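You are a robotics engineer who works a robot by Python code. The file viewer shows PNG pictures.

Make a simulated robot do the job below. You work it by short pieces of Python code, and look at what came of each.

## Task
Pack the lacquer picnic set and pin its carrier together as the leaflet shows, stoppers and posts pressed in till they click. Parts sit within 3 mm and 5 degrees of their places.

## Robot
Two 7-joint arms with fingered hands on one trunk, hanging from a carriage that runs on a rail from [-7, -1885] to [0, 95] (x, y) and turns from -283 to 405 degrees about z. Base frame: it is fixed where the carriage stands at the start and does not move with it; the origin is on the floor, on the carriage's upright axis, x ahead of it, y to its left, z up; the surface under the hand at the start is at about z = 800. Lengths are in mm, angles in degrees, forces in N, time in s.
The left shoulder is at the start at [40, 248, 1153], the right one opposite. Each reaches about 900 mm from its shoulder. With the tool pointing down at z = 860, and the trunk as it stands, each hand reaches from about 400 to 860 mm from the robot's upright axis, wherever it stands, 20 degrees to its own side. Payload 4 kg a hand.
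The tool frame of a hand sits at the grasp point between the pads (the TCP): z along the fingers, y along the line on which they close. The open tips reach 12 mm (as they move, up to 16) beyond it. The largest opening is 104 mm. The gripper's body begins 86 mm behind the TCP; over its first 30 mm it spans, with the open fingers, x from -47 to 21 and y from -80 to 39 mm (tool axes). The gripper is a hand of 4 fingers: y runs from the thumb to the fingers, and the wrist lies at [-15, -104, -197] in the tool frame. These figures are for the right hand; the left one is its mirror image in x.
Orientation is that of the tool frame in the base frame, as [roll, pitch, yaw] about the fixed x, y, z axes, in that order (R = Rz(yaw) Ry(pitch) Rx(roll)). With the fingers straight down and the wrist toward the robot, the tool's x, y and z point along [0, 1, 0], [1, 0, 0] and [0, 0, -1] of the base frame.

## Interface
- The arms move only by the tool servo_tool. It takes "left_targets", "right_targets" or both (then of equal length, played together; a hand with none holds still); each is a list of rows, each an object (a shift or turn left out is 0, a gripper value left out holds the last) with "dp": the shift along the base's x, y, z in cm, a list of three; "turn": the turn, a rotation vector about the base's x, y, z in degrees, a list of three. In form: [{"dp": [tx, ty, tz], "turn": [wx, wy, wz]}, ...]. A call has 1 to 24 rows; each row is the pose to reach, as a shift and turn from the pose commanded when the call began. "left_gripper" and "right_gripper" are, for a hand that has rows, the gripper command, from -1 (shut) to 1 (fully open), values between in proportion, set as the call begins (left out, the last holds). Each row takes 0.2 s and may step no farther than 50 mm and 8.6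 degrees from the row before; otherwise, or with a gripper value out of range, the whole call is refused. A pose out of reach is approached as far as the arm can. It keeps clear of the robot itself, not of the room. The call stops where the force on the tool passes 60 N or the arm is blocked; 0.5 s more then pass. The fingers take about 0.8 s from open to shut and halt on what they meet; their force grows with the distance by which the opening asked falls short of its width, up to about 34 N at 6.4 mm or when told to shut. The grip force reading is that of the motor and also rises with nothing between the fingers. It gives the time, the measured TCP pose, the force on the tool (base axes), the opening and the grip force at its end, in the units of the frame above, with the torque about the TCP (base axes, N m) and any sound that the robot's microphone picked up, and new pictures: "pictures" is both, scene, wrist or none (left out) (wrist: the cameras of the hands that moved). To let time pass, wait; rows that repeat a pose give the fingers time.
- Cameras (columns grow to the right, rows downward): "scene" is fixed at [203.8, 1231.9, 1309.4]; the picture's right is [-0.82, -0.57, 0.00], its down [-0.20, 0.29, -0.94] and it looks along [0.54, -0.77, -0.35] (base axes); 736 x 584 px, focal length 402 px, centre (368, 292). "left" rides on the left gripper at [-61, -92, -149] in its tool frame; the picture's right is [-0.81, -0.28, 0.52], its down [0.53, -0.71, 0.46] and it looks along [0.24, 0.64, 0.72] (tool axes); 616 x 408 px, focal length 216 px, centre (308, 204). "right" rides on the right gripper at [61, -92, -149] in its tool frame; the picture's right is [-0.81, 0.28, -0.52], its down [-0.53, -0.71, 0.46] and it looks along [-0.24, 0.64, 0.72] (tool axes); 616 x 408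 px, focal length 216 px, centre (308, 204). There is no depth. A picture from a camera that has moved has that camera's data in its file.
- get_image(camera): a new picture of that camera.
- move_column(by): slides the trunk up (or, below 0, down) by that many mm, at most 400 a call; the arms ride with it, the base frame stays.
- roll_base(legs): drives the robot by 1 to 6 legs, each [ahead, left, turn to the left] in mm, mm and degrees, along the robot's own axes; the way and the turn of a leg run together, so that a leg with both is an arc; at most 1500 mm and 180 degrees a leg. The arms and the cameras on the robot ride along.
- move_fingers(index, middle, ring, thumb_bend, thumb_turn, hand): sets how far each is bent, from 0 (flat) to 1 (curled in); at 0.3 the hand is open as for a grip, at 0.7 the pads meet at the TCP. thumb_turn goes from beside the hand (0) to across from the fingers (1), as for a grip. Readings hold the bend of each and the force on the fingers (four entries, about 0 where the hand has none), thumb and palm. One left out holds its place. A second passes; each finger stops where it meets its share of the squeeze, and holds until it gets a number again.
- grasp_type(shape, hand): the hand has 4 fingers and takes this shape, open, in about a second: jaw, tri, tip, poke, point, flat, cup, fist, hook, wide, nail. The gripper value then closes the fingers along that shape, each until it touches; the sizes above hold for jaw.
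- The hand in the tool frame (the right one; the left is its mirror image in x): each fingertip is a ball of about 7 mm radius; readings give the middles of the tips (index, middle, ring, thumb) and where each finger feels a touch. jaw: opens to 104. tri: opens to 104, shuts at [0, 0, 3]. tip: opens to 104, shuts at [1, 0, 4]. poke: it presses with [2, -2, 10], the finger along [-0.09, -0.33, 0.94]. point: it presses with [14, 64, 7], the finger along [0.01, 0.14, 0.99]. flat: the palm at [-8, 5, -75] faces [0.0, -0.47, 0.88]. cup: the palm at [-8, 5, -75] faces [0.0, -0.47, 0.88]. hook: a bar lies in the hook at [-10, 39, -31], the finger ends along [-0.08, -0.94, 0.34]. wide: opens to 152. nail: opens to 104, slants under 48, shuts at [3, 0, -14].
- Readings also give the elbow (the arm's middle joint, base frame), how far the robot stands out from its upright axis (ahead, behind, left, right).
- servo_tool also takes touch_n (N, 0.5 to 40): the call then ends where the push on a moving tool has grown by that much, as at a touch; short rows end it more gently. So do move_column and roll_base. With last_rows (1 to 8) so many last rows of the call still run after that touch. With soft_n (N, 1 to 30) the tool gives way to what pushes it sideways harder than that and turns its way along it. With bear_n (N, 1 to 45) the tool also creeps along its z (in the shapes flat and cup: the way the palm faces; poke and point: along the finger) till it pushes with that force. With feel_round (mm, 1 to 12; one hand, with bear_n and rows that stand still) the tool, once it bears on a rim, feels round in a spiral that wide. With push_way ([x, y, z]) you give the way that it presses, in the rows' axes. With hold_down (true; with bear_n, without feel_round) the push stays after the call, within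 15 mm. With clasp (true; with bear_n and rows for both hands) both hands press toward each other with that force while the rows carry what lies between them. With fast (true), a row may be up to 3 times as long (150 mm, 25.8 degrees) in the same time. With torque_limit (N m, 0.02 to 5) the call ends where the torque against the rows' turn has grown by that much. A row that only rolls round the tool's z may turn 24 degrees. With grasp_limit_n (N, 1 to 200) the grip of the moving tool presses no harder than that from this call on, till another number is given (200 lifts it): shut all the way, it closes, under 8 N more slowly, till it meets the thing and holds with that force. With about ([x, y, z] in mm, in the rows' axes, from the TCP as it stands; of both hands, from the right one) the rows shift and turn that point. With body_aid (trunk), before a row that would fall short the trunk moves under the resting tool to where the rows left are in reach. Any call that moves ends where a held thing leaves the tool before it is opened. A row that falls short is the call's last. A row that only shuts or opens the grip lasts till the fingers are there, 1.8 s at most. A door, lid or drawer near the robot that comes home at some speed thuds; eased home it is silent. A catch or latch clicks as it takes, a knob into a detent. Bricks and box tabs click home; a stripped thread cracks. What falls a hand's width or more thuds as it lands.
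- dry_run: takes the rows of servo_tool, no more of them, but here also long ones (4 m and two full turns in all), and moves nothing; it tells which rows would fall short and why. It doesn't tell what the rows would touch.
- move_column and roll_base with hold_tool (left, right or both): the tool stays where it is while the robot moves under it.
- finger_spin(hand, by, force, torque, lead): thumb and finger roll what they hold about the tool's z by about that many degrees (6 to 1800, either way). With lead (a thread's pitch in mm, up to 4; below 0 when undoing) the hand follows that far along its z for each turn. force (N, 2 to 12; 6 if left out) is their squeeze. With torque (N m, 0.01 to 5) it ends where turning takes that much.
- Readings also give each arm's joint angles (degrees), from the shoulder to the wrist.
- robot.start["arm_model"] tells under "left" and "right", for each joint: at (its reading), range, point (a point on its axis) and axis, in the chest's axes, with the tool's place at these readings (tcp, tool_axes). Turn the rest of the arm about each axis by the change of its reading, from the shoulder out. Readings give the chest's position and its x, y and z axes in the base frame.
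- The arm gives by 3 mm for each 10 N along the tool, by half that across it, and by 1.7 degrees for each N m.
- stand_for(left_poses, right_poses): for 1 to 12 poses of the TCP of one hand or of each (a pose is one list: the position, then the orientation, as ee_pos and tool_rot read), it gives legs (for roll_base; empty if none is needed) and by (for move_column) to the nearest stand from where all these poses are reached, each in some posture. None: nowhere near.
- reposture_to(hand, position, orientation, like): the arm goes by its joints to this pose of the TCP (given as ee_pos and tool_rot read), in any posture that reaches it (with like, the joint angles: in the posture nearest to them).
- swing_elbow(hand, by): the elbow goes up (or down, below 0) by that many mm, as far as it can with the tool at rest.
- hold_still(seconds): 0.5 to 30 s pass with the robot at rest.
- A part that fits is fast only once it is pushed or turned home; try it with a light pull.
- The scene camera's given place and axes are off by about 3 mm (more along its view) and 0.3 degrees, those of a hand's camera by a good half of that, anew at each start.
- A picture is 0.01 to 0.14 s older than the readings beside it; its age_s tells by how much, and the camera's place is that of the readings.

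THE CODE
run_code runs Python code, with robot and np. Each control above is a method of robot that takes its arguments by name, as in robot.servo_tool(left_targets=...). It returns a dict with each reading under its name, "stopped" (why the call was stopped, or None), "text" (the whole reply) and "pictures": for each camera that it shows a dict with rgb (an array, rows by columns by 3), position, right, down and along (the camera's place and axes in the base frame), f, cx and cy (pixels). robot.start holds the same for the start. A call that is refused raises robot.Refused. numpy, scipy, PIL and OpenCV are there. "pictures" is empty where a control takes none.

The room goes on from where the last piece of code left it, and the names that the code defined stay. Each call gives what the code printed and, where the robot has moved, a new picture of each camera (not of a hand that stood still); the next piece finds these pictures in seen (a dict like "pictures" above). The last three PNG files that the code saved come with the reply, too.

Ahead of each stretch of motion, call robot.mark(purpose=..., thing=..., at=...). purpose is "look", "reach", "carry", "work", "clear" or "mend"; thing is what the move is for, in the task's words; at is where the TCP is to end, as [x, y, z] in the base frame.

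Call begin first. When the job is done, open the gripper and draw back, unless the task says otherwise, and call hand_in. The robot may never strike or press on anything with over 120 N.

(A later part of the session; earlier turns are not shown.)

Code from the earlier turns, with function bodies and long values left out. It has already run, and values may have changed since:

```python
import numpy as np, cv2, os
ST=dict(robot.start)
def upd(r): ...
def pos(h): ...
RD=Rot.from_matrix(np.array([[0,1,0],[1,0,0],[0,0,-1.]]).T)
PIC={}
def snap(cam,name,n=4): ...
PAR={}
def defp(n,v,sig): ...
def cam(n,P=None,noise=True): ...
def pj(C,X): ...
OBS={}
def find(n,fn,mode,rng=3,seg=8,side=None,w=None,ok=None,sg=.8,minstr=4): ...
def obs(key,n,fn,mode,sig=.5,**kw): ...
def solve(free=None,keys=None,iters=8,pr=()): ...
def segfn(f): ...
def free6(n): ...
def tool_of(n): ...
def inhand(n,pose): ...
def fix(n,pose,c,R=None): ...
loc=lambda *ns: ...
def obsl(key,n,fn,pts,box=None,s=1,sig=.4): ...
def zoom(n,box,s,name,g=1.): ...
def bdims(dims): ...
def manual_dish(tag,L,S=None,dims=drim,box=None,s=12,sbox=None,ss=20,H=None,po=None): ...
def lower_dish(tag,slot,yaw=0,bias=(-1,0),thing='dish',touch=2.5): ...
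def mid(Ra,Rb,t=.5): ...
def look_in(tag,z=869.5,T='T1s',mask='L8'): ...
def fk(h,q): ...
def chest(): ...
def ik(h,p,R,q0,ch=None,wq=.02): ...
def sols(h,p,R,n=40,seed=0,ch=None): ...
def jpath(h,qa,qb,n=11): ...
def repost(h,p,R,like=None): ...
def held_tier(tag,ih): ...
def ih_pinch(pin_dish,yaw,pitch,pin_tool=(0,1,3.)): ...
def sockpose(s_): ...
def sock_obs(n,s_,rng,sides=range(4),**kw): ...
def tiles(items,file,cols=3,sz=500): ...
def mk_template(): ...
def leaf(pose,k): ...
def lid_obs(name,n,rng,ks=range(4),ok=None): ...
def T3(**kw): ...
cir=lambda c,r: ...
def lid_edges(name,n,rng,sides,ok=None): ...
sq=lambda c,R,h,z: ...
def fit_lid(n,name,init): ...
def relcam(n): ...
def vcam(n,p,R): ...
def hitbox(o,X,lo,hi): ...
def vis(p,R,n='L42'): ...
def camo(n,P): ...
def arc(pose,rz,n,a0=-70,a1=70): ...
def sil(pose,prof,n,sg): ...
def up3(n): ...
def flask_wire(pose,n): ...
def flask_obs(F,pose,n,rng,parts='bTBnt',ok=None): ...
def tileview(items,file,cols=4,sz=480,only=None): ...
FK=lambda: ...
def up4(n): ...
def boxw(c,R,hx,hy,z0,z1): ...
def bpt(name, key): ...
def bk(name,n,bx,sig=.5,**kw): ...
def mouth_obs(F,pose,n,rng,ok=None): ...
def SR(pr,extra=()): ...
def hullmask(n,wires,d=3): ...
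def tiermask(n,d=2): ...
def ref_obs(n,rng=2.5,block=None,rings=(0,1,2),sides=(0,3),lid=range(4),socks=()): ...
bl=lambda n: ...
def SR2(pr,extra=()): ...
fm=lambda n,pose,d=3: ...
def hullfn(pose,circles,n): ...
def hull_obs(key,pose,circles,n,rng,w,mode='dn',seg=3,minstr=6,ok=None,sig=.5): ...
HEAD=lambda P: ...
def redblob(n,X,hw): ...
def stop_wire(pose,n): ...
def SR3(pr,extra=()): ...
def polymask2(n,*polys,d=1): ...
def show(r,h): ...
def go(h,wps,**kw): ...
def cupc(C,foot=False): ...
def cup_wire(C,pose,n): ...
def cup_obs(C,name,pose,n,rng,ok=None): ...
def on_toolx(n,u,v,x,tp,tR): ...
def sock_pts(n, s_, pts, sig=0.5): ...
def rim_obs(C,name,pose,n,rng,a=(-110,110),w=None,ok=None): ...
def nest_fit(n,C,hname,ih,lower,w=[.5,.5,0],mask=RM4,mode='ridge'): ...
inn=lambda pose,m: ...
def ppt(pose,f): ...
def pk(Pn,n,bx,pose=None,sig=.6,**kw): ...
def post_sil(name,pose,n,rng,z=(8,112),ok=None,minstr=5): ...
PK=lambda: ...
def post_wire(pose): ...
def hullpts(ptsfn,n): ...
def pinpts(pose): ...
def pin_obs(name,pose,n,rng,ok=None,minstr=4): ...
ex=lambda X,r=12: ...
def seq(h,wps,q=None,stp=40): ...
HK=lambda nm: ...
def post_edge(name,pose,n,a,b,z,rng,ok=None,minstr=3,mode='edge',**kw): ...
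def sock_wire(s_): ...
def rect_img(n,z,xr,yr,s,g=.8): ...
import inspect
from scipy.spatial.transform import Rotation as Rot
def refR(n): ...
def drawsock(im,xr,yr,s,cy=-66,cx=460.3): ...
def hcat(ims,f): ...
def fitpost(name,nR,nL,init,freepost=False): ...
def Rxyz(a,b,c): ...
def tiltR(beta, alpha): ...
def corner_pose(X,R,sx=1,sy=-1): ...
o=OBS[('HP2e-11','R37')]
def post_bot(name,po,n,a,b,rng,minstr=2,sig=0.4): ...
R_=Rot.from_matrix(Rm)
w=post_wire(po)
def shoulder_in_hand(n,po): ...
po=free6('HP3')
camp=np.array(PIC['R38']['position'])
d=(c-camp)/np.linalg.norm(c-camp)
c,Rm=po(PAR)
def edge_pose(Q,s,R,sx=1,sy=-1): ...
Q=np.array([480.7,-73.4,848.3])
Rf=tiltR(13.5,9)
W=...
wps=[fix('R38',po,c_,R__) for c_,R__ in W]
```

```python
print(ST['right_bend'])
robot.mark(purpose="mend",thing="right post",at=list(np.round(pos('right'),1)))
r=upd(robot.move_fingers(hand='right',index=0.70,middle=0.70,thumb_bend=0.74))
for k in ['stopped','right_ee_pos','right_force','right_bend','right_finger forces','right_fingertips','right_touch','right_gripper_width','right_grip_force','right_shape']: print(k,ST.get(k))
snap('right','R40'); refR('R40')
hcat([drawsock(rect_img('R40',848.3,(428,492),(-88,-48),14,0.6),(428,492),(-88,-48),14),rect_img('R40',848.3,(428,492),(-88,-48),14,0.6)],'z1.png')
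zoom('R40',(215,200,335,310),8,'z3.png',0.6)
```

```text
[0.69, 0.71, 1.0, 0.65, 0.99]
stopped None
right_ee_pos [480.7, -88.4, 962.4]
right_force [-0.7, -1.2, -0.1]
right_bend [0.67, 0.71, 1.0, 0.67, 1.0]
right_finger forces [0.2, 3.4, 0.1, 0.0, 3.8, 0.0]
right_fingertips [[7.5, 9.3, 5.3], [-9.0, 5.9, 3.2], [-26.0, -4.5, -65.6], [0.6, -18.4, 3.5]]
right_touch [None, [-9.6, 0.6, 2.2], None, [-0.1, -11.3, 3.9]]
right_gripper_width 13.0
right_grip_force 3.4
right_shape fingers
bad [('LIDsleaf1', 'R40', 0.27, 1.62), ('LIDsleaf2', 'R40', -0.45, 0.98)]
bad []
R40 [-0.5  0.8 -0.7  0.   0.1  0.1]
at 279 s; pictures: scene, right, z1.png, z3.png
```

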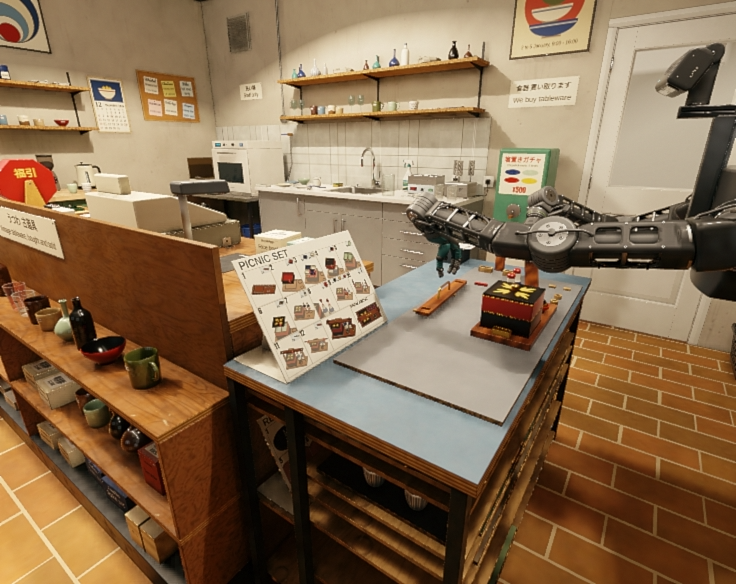

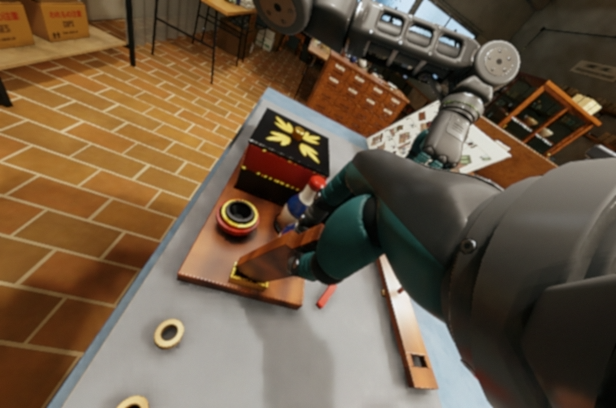

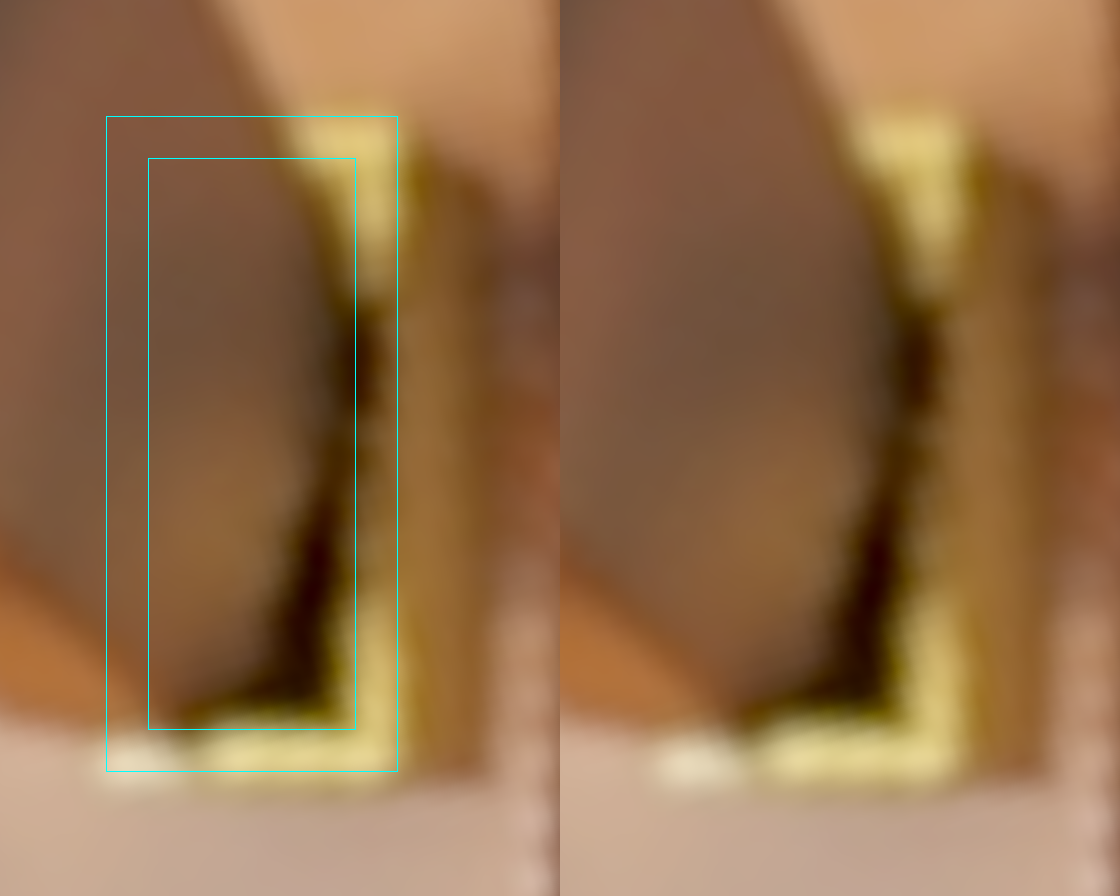

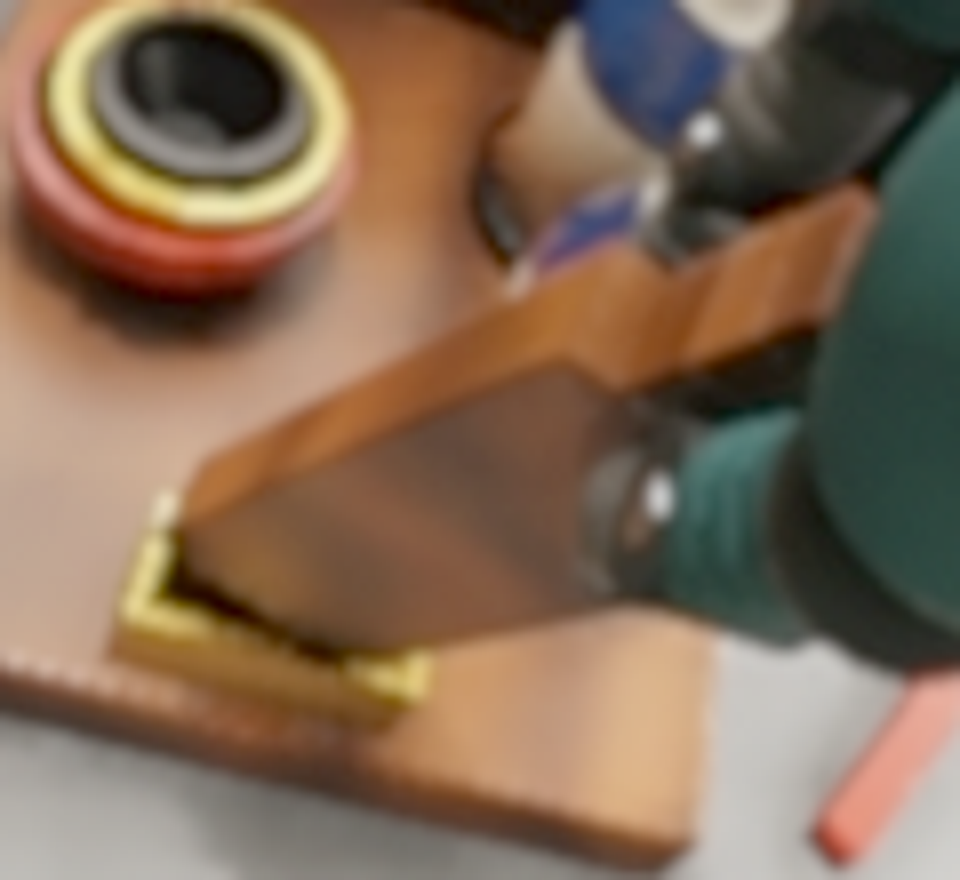

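```python
print(ST['text'])
def best_views(X,k=8,maxd=600,names=None):
    out=[]
    for n in (names or PIC):
        try:
            C=cam(n); uv=pj(C,np.array([X],float))[0]
            P=PIC[n]; H,W_=P['rgb'].shape[:2]
            dep=np.dot(np.array(X)-P['position'],P['along'])
            if dep>30 and 10<uv[0]<W_-10 and 10<uv[1]<H-10 and dep<maxd: out.append((round(dep),n))
        except Exception as e: pass
    return sorted(out)[:k]
print(best_views([588.6,-316.4,820],20)); print(best_views([677.5,-437.2,810],20))
vs=[n for d,n in best_views([588.6,-316.4,820],40) if not (n[0]=='R' and int(n[1:])>30) and not (n[0]=='L' and int(n[1:])>64)][:8]
tiles([(n,[588.6,-316.4,830],40) for n in vs]+[(n,[677.5,-437.2,820],40) for d,n in best_views([677.5,-437.2,810],4)],'z1.png',4,420)
```

```text
clock: 279.3
left_ee_pos: [668.9, 139.9, 946.0]
left_tool_rot: [179.8, 0.2, -12.9]
left_force: [0.3, -0.2, 1.3]
left_mean force: [-0.14, 0.0, -0.03]
left_wrist_torque: [-0.01, 0.04, 0.03]
left_gripper_width: 36.4
left_grip_force: 0.1
left_shape: tri
left_bend: [0.56, 0.56, 0.95, 0.56, 1.0]
left_finger forces: [0.0, 0.1, 0.0, 0.0, 0.1, 0.0]
left_fingertips: [[-8.9, 25.0, 4.4], [8.6, 24.9, 4.3], [24.3, -7.2, -55.1], [0.4, -26.3, 3.1]]
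left_joint angles: [77.3, 10.1, -41.6, 31.3, 81.3, -99.6, -84.9]
left_elbow: [360.3, 285.0, 1099.2]
right_ee_pos: [480.7, -88.4, 962.4]
right_tool_rot: [170.0, -8.4, 172.1]
right_force: [-0.7, -1.2, -0.1]
right_mean force: [-0.13, -0.22, -0.15]
right_wrist_torque: [-0.03, 0.02, 0.02]
right_gripper_width: 13.0
right_grip_force: 3.4
right_shape: fingers
right_bend: [0.67, 0.71, 1.0, 0.67, 1.0]
right_finger forces: [0.2, 3.4, 0.1, 0.0, 3.8, 0.0]
right_fingertips: [[7.5, 9.3, 5.3], [-9.0, 5.9, 3.2], [-26.0, -4.5, -65.6], [0.6, -18.4, 3.5]]
right_touch: [-, [-9.6, 0.6, 2.2], -, [-0.1, -11.3, 3.9]]
right_joint angles: [52.5, 42.4, -44.7, 104.7, 98.1, -75.8, -29.3]
right_elbow: [257.3, -450.5, 1013.4]
trunk travel left (down, up): [-272.0, 491.0]
robot x, y, heading: [2.9, -0.3, -0.0]
stands out: [759.0, 94.0, 361.0, 534.0]
chest position: [-0.4, -0.2, 1149.6]
chest axes: [[1.0, 0.0, 0.0], [0.0, 1.0, 0.0], [0.0, 0.0, 1.0]]
[(228, 'R15'), (239, 'R20'), (244, 'R14'), (259, 'R19'), (262, 'R30'), (262, 'R31'), (291, 'R10'), (307, 'R29'), (314, 'R9'), (336, 'R12'), (386, 'R0'), (386, 'R1'), (388, 'R8'), (399, 'R13'), (404, 'R7'), (409, 'R5'), (410, 'R11'), (417, 'R4'), (472, 'L38'), (493, 'L37')]
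[(275, 'R6'), (314, 'R15'), (328, 'R14'), (328, 'R20'), (348, 'R19'), (357, 'R10'), (376, 'R12'), (381, 'R9'), (480, 'R0'), (480, 'R1'), (483, 'R8'), (488, 'R13'), (498, 'R11'), (498, 'R7'), (505, 'R5'), (511, 'R4'), (581, 'L38')]
R15 [323, 234, 399, 310] 5.526315789473684
R20 [246, 117, 319, 190] 5.7534246575342465
R14 [308, 241, 380, 313] 5.833333333333333
R19 [238, 135, 306, 203] 6.176470588235294
R30 [229, 241, 296, 308] 6.268656716417911
R10 [389, 220, 449, 280] 7.0
R29 [219, 252, 276, 309] 7.368421052631579
R9 [372, 227, 427, 282] 7.636363636363637
R6 [295, 324, 359, 388] 6.5625
R15 [398, 257, 453, 312] 7.636363636363637
R14 [385, 262, 438, 315] 7.9245283018867925
R20 [343, 153, 396, 206] 7.9245283018867925
at 279 s; pictures: z1.png
```

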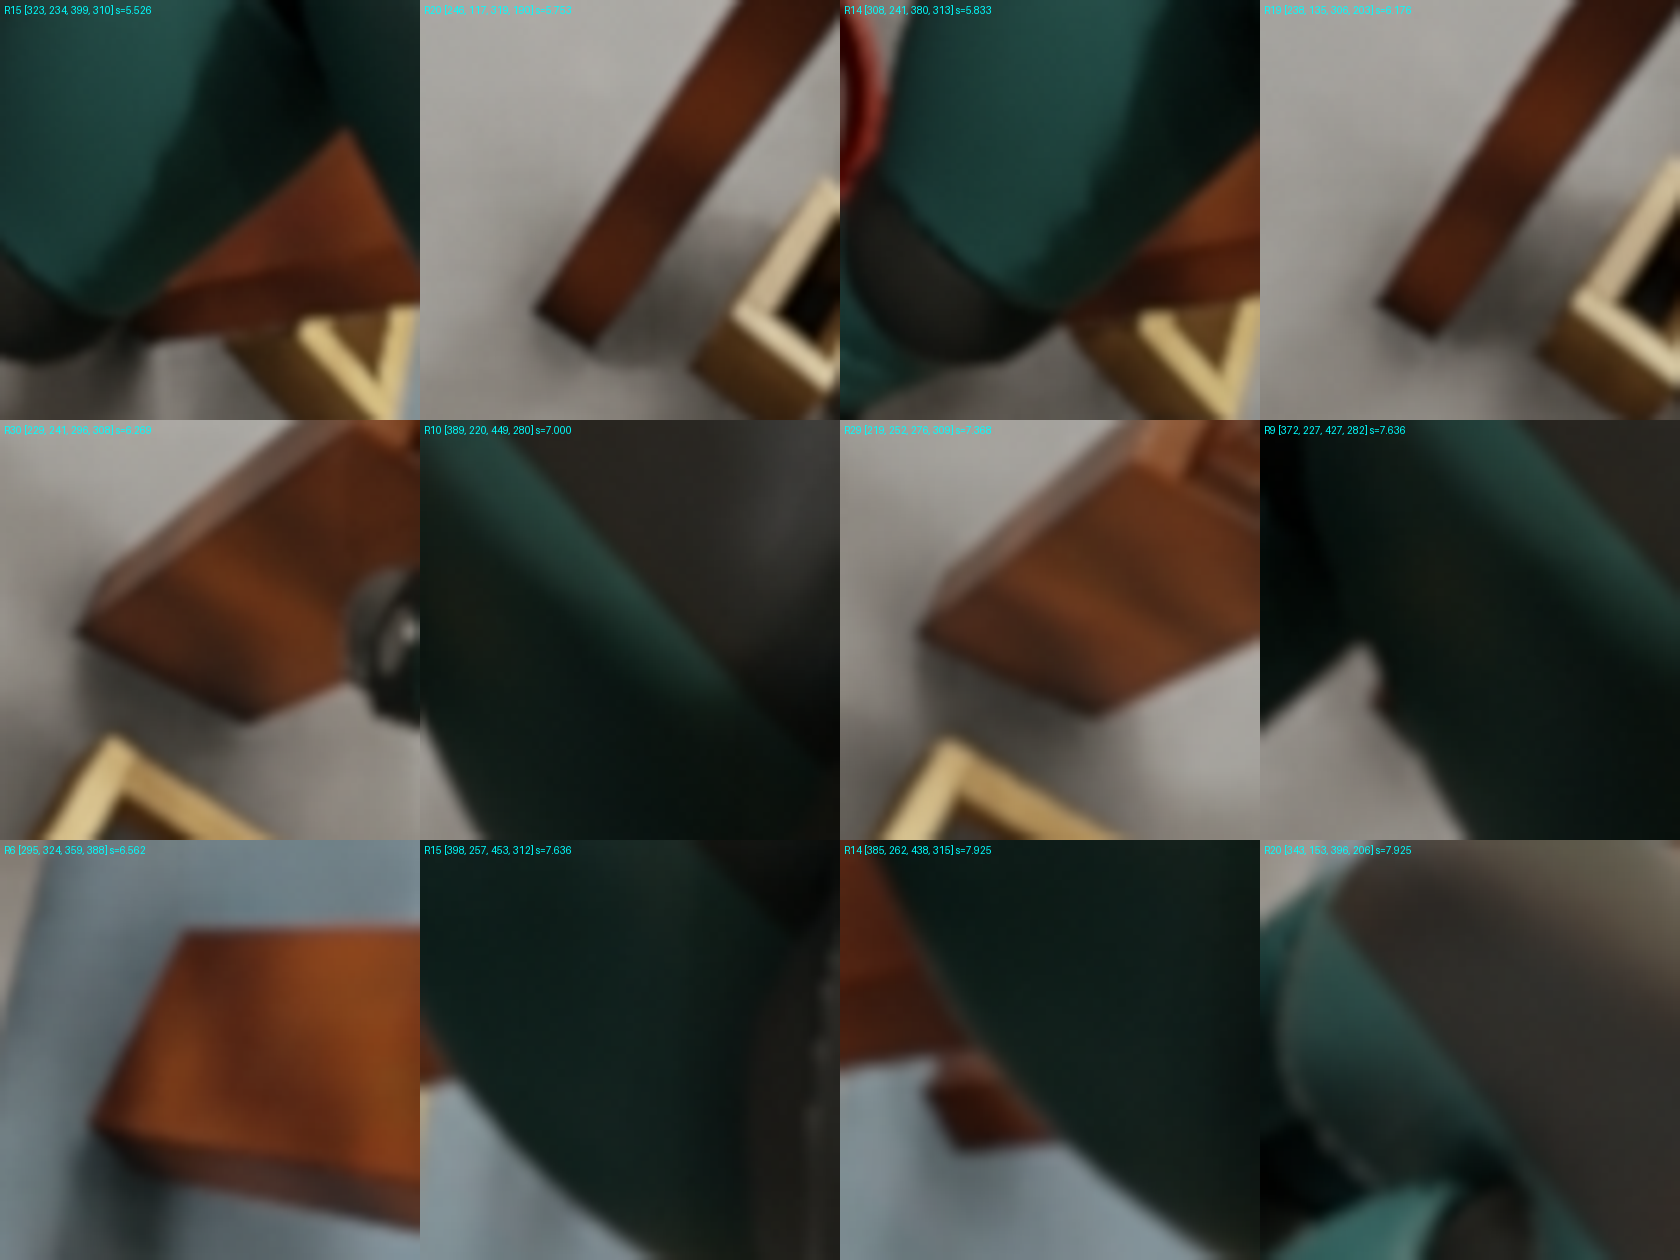

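```python
def fing():
    for k in ['stopped','right_ee_pos','right_mean force','right_bend','right_finger forces','right_fingertips','right_touch','right_gripper_width','right_grip_force']: print('  ',k,ST.get(k))
r=upd(robot.move_fingers(hand='right',index=0.70,thumb_bend=0.73))
fing()
snap('right','R41'); refR('R41'); snap('left','L71')
hcat([drawsock(rect_img('R41',848.3,(428,492),(-88,-48),14,0.6),(428,492),(-88,-48),14),rect_img('R41',848.3,(428,492),(-88,-48),14,0.6)],'z1.png')
zoom('R41',(225,215,325,300),11,'z3.png',0.6)
zoom('L71',(295,15,365,95),11,'z2.png',0.7)
```

```text
stopped None
   right_ee_pos [480.8, -88.3, 962.8]
   right_mean force [0.21, -0.19, 0.34]
   right_bend [0.68, 0.7, 1.0, 0.68, 1.0]
   right_finger forces [3.3, 5.3, 0.0, 0.0, 8.6, 0.0]
   right_fingertips [[6.0, 9.3, 4.5], [-9.8, 7.1, 4.3], [-26.0, -4.5, -65.6], [-0.2, -16.3, 4.2]]
   right_touch [[7.3, 2.7, 5.2], [-8.7, 3.0, 4.7], None, [0.0, -11.6, 3.4]]
   right_gripper_width 10.5
   right_grip_force 8.8
bad [('LIDsleaf1', 'R41', 0.28, 1.64), ('LIDsleaf2', 'R41', -0.47, 0.96), ('NAh', 'R41', 0.09, 1.09)]
bad []
R41 [-0.4  0.7 -0.6  0.   0.1  0. ]
at 280 s; pictures: scene, z1.png, z3.png, z2.png
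```

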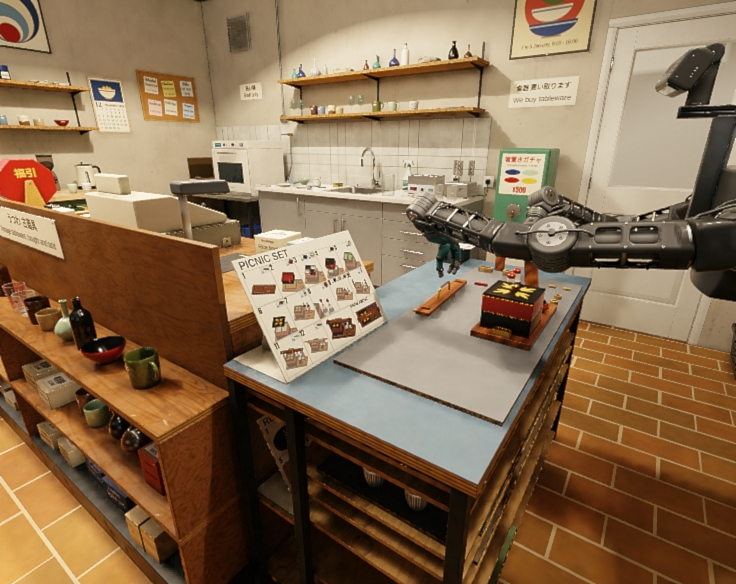

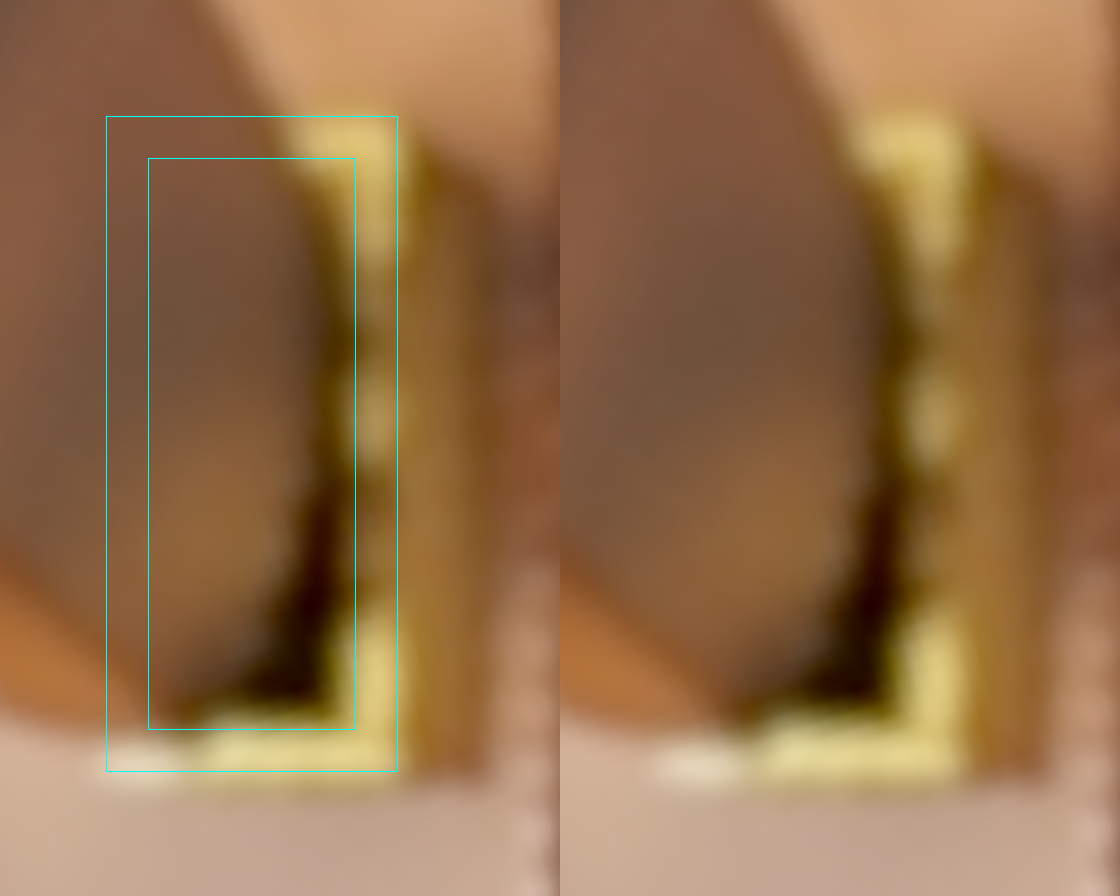

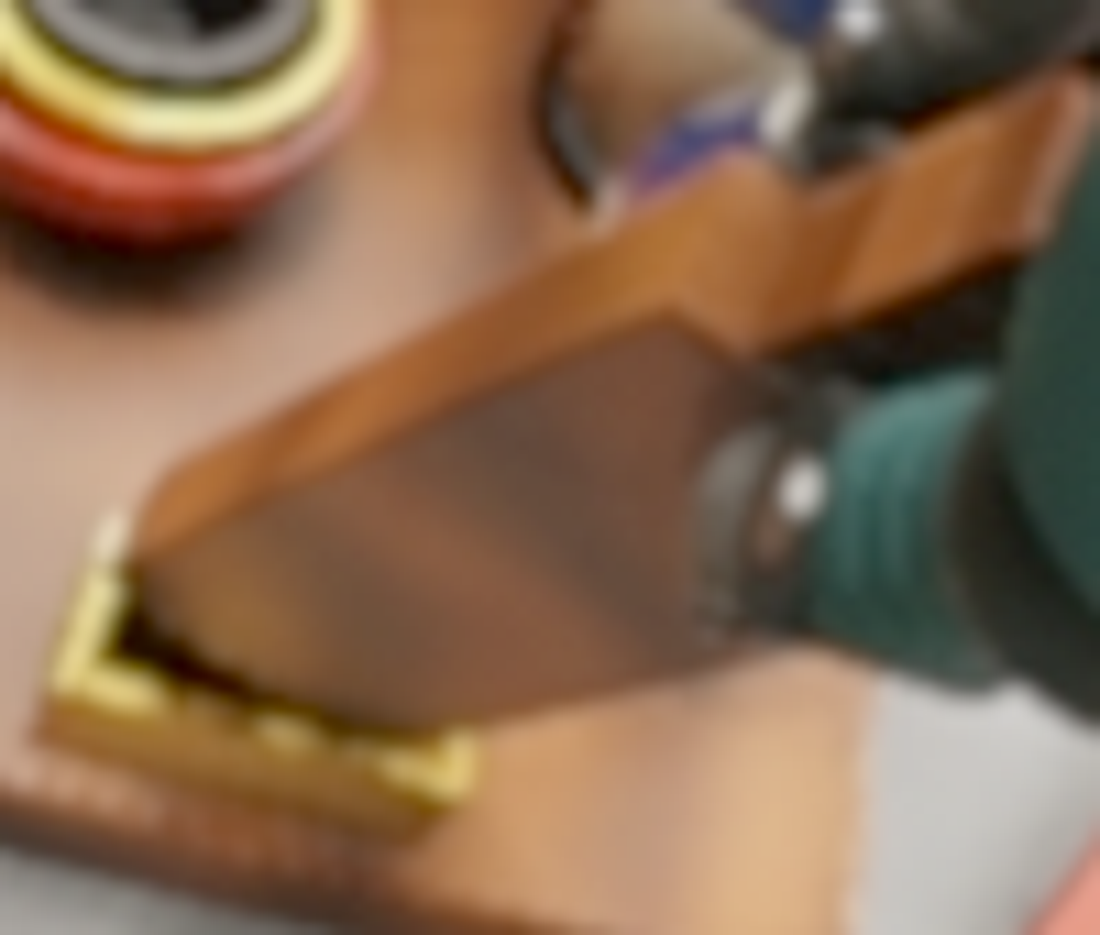

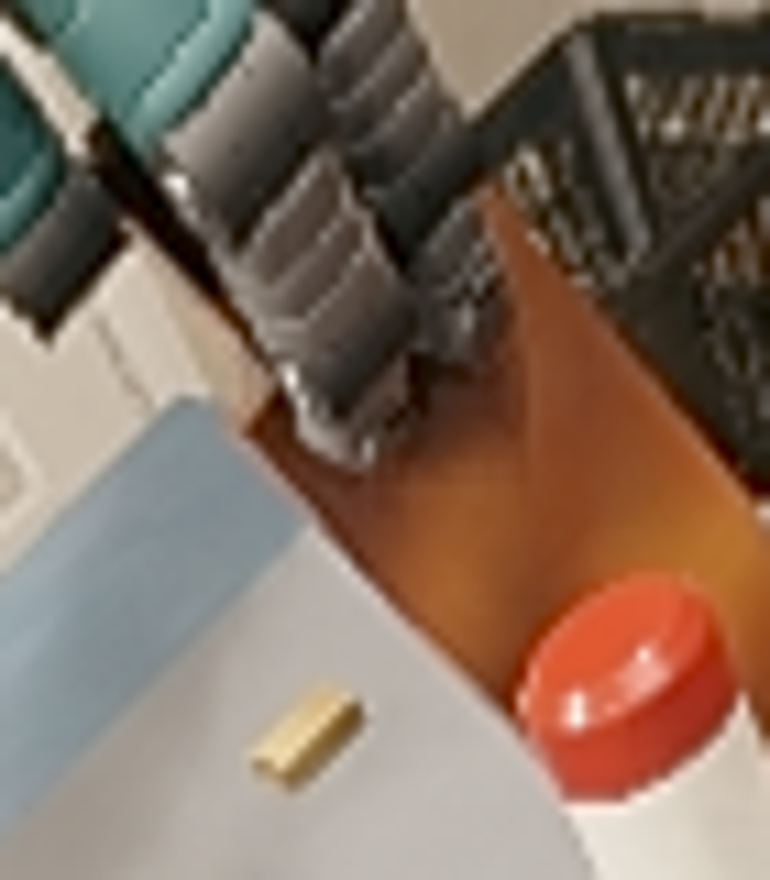

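```python
defp('HP4',[458,-61,851,17,12,-12],[5,5,3,5,5,8]); po=free6('HP4')
pk('HP4','R41',(225,215,11,0,0),pose=po,sn=(745,145),snb=(672,305),rn=(815,195),rnb=(752,358),bn=(172,465),bnb=(112,580),sig=0.7)
pk('HP4','L71',(295,15,11,0,0),pose=po,sf=(246,432),sig=0.7)
for rng in (4,2):
    lid_obs('LIDs','L71',rng)
    flask_obs('HFB',up3('FB'),'L71',rng,parts='b')
    solve(free=loc('n_L71'),keys=[k for k in OBS if k[1]=='L71' and not k[0].startswith('HP4')])
solve(free=loc('HP4'),keys=HK('HP4')); print(PAR['HP4'].round(2))
for rng in (2.5,1.5):
    nR,nL='R41','L71'
    post_edge('HP4',po,nR,-1,1,(5,100),rng)
    post_edge('HP4',po,nR,-1,-1,(8,112),rng,minstr=1.5)
    post_edge('HP4',po,nR,1,-1,(16,65),rng,minstr=2)
    post_edge('HP4',po,nL,1,1,(60,118),rng)
    post_edge('HP4',po,nL,-1,1,(55,118),rng)
    solve(free=loc('HP4'),keys=HK('HP4')); print(PAR['HP4'].round(2))
def corners(po):
    c,Rm=po(PAR); R_=Rot.from_matrix(Rm)
    print('centre',c.round(1),'euler',R_.as_euler('xyz',degrees=True).round(1))
    for sx,sy in ((1,-1),(1,1),(-1,-1),(-1,1)): print('  ',sx,sy,(c+R_.apply([sx*19.8,sy*6.6,0])).round(1))
    return c,R_
c,R_=corners(po)
print(inhand('R41',po)[0],inhand('R41',po)[1].as_euler('xyz',degrees=True),shoulder_in_hand('R41',po))
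w=post_wire(po)
tileview([('R41',c+[15,-25,90],75,w),('R41',c,40,w+sock_wire(-1)),('L71',c+[20,-25,100],60,w),('R41',c,40,[])],'z2.png',2,750,only='HP4')
```

```text
bad [('LIDsleaf2', 'L71', -0.68, 1.96)]
bad []
bad []
[458.7 -61.2 850.7  14.   12.1  -8.4]
bad []
[458.2 -61.6 850.5  13.8  12.7 -11.5]
bad []
[458.2 -61.6 850.5  13.8  12.7 -11.6]
centre [458.2 -61.6 850.5] euler [ 12.7  13.9 -10.1]
   1 -1 [475.6 -71.3 844.4]
   1 1 [478.6 -58.7 847.2]
   -1 -1 [437.8 -64.5 853.9]
   -1 1 [440.7 -52.  856.7]
[  9.    2.2 116.4] [-177.1   -5.1 -176.9] [-1.5 -4.5 -5.7]
at 280 s; pictures: z2.png
```

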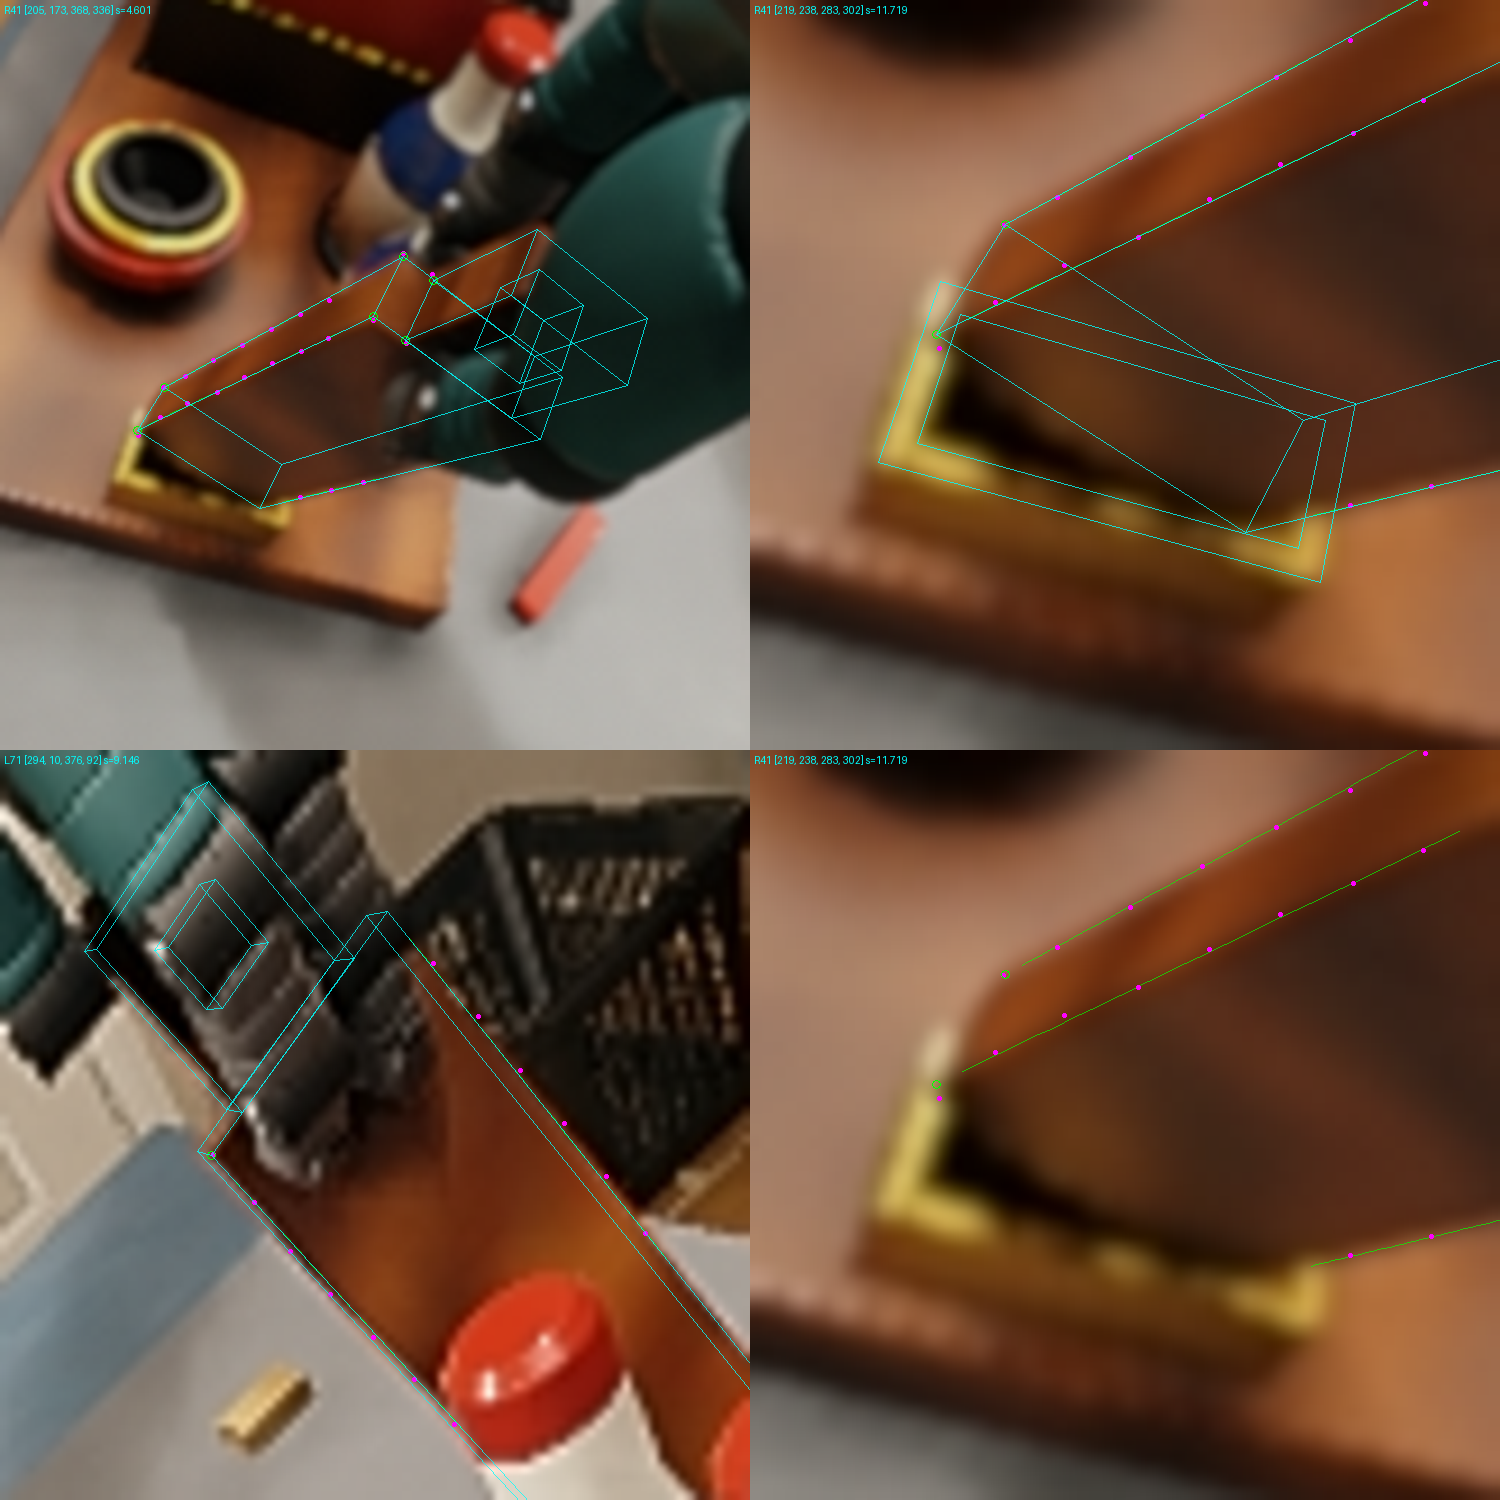

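```python
def endpose(E,b,a,y,sx=1):
    R=Rxyz(b,a,y); return np.array(E,float)-R.apply([sx*19.8,0,0]),R
W=[endpose([477.3,-65.7,846.2],9,13.3,-3.5),endpose([478.5,-66.3,845.0],4,12,0),endpose([479.8,-66.3,843.2],1.5,11,0)]
wps=[fix('R41',po,c_,R__) for c_,R__ in W]
for p_,R__ in wps: print(p_,(R__*RD.inv()).as_euler('xyz',degrees=True))
print(pos('right'))
robot.mark(purpose="mend",thing="right post",at=list(np.round(wps[-1][0],1)))
r=go('right',wps,step=4.5,astep=3,blend=1,ease=False,touch_n=3)
fing()
snap('right','R42'); refR('R42'); snap('left','L72')
hcat([drawsock(rect_img('R42',848.3,(428,492),(-88,-48),14,0.8),(428,492),(-88,-48),14),rect_img('R42',848.3,(428,492),(-88,-48),14,1.0)],'z1.png')
zoom('R42',(225,215,325,305),11,'z3.png',0.7)
zoom('L72',(295,15,365,95),11,'z2.png',0.7)
```

```text
[483.1 -80.9 964.4] [ 7.9 -6.4 88.2]
[482.6 -71.  964.1] [ 6.8 -1.4 92.8]
[481.9 -65.9 962.4] [ 5.9  1.1 93.3]
[480.8 -88.3 962.8]
right pos [483.1 -66.  962.2] rot [ 4.   5.3 92.9] F [0.7, -0.1, -1.0] T [0.0, 0.0, 0.03] w 10.7 ff [3.4, 4.9, 0.1, 0.1, 8.4, 0.0] stop None t 282.1
   > right_touch: [[7.7, 2.8, 4.8], [-9.1, 1.8, 3.9], -, [0.2, -11.5, 3.8]]
   stopped None
   right_ee_pos [483.1, -66.0, 962.2]
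   right_mean force [0.21, -0.19, 0.34]
   right_bend [0.68, 0.7, 1.0, 0.68, 1.0]
   right_finger forces [3.4, 4.9, 0.1, 0.1, 8.4, 0.0]
   right_fingertips [[5.5, 8.2, 5.5], [-9.8, 7.1, 4.3], [-26.0, -4.5, -65.6], [-0.2, -16.3, 4.2]]
   right_touch [[7.7, 2.8, 4.8], [-9.1, 1.8, 3.9], None, [0.2, -11.5, 3.8]]
   right_gripper_width 10.7
   right_grip_force 8.7
bad [('LIDsleaf1', 'R42', 0.23, 1.59), ('LIDsleaf2', 'R42', -0.34, 1.03), ('NAh', 'R42', -0.12, 0.88)]
bad []
R42 [ 0.2 -0.1 -0.2  0.   0.  -0. ]
at 282 s; pictures: scene, right, z1.png, z3.png, z2.png
```

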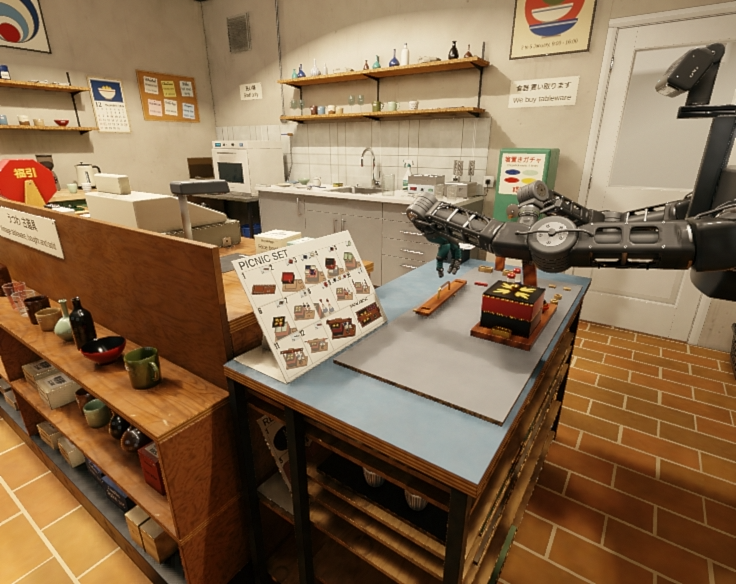

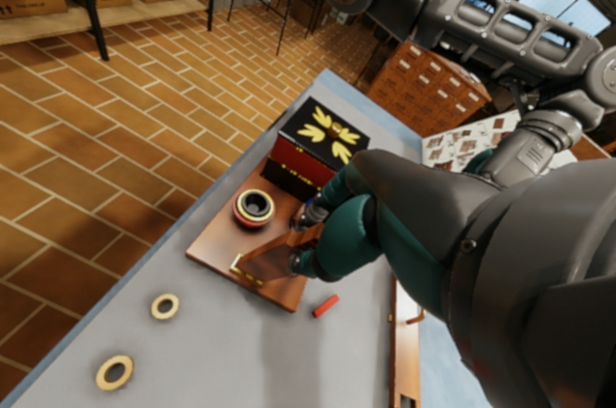

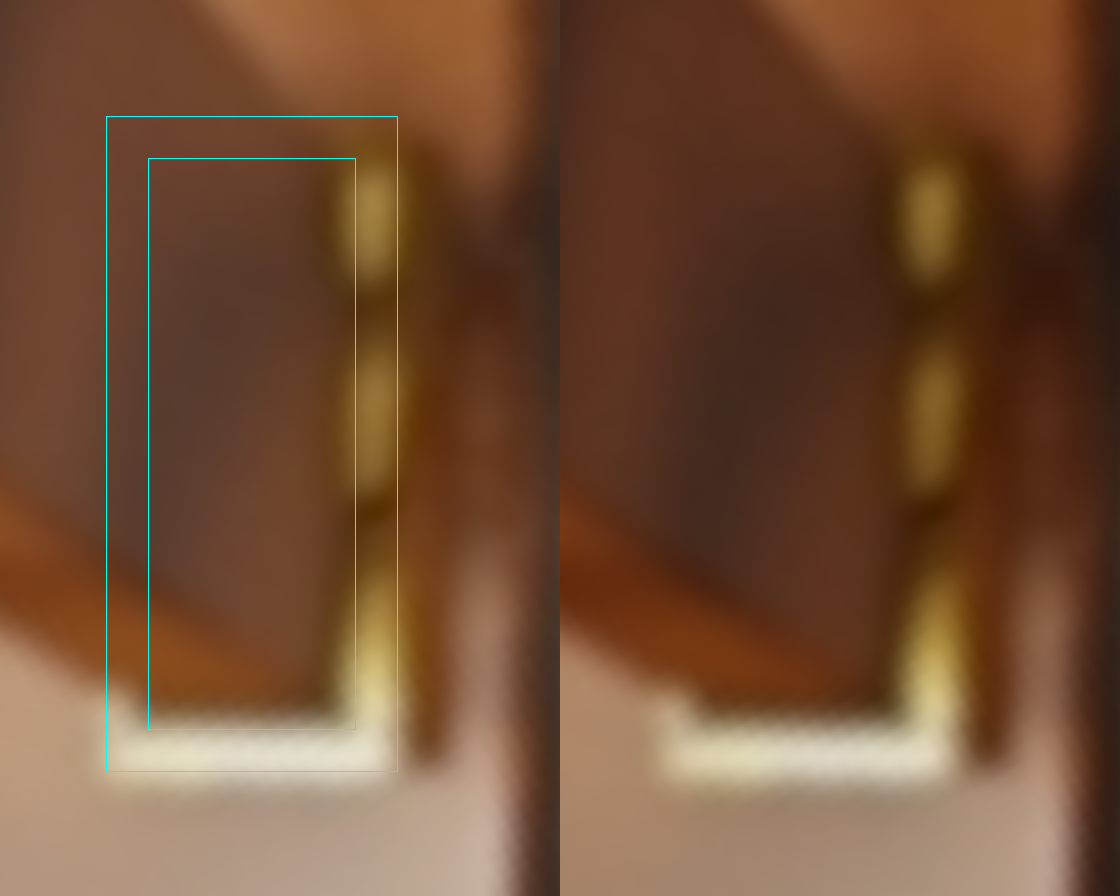

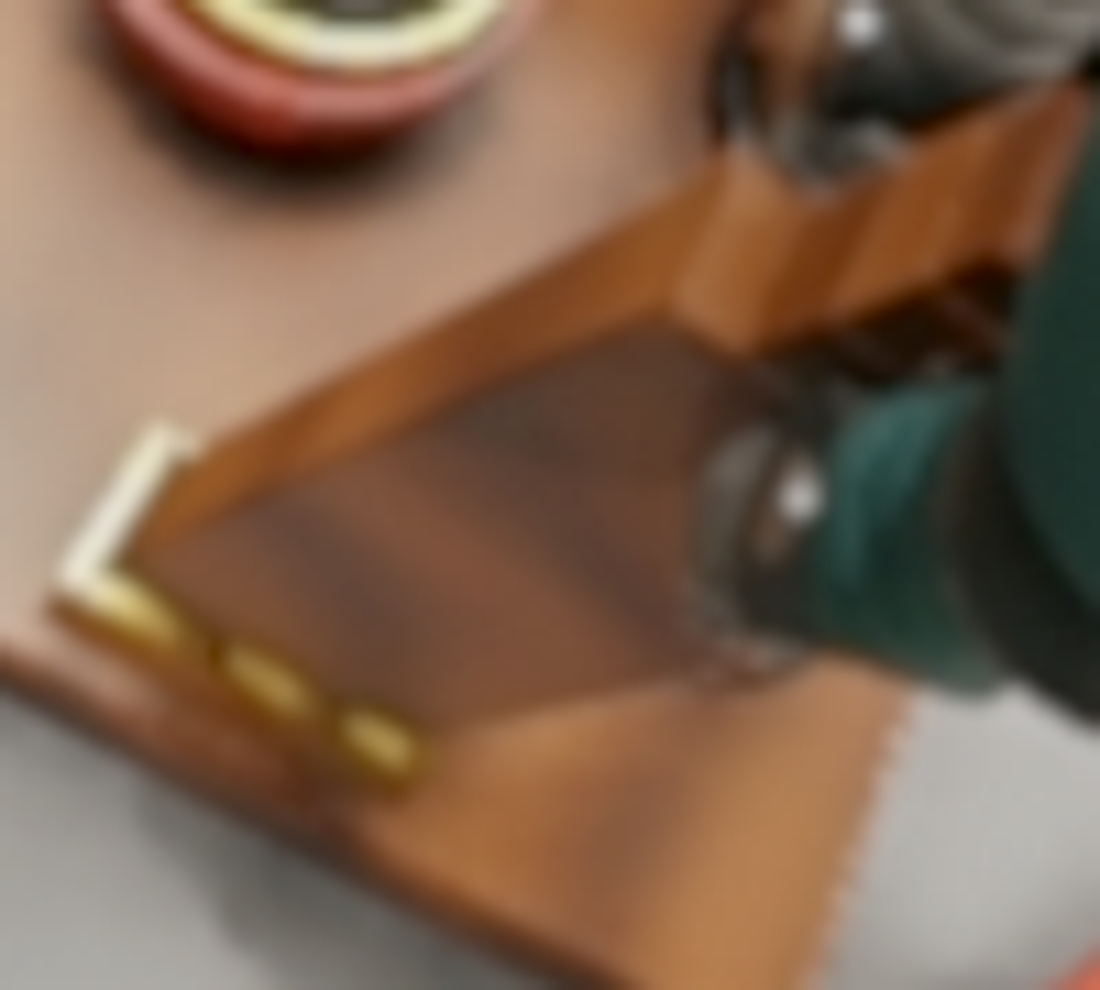

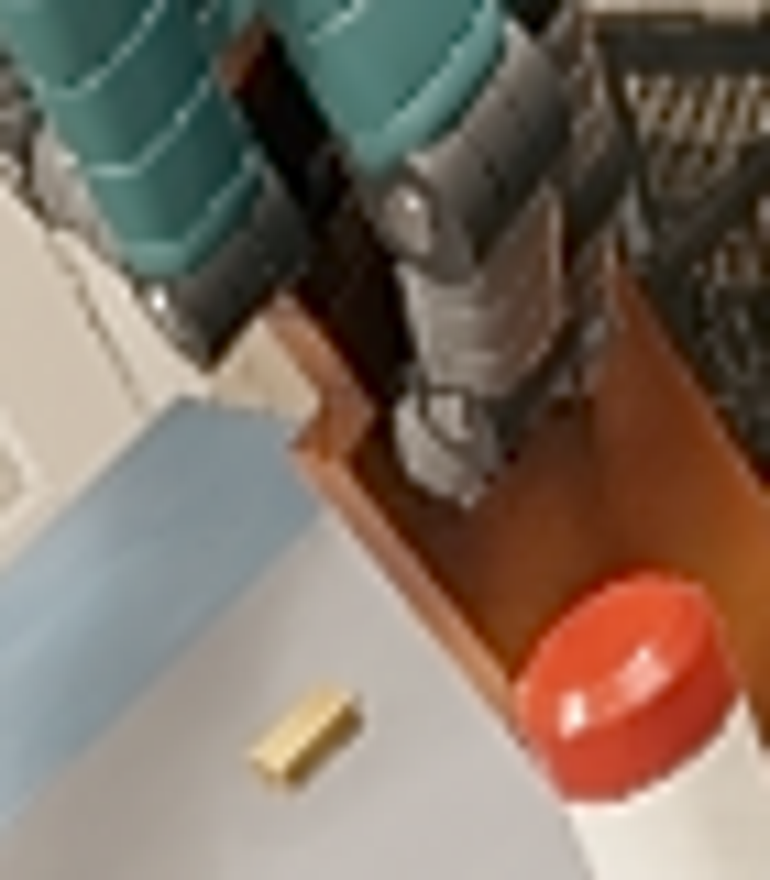

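```python
W=[endpose([480.8,-66.1,840.5],0.7,5.5,0),endpose([480.3,-66.0,838],0,0,0),endpose([480.1,-66,831],0,0,0)]
hc,hR=inhand('R41',po)
def tcp_abs(hc,hR,c_,R__):
    tR=R__*hR.inv(); return np.array(c_)-tR.apply(hc),tR
wps=[tcp_abs(hc,hR,c_,R__) for c_,R__ in W]
for p_,R__ in wps: print(p_,(R__*RD.inv()).as_euler('xyz',degrees=True))
robot.mark(purpose="carry",thing="right post",at=list(np.round(wps[-1][0],1)))
r=go('right',wps,step=4.5,astep=3,blend=1,ease=False,touch_n=4)
fing()
snap('right','R43'); refR('R43'); snap('left','L73')
tp,tR=tool_of('R43'); c=tp+tR.apply(hc); R_=tR*hR
print('foot',c,R_.as_euler('xyz',degrees=True))
zoom('R43',(225,215,325,305),11,'z3.png',0.7)
zoom('L73',(305,15,375,95),11,'z2.png',0.7)
```

```text
[471.1 -63.4 958.7] [ 0.6  2.2 93.4]
[459.3 -61.9 954.7] [-4.9  3.2 93.1]
[459.1 -61.9 947.7] [-4.9  3.2 93.1]
right pos [458.2 -62.1 950.4] rot [-6.5 -1.4 93.2] F [1.6, 0.2, -0.4] T [0.02, -0.02, 0.0] w 10.7 ff [3.8, 5.2, 0.1, 0.0, 7.8, 0.0] stop stopped in row 8 (right hand): the force on the tool changed by as much as was asked; the commanded pose now lies on the row's line, as far along as the tool got t 284.4
   > right_touch: [[6.5, 2.5, 5.6], [-8.5, 1.8, 4.6], -, [-0.7, -11.7, 3.5]]
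   >>> HEARD snap
   stopped stopped in row 8 (right hand): the force on the tool changed by as much as was asked; the commanded pose now lies on the row's line, as far along as the tool got
   right_ee_pos [458.2, -62.1, 950.4]
   right_mean force [0.21, -0.19, 0.34]
   right_bend [0.68, 0.7, 1.0, 0.68, 1.0]
   right_finger forces [3.8, 5.2, 0.1, 0.0, 7.8, 0.0]
   right_fingertips [[5.5, 8.2, 5.5], [-9.8, 7.1, 4.3], [-26.0, -4.5, -65.6], [0.2, -17.2, 4.2]]
   right_touch [[6.5, 2.5, 5.6], [-8.5, 1.8, 4.6], None, [-0.7, -11.7, 3.5]]
   right_gripper_width 10.7
   right_grip_force 8.3
bad [('LIDsleaf1', 'R43', -0.37, 0.98), ('NAh', 'R43', -0.69, 1.2)]
bad [('NAh', 'R43', -0.39, 0.87)]
R43 [-0.1  0.3 -1.  -0.   0.1  0.1]
foot [459.2 -66.4 832.7] [-0.3  0.   0. ]
at 284 s; pictures: scene, right, z3.png, z2.png
```

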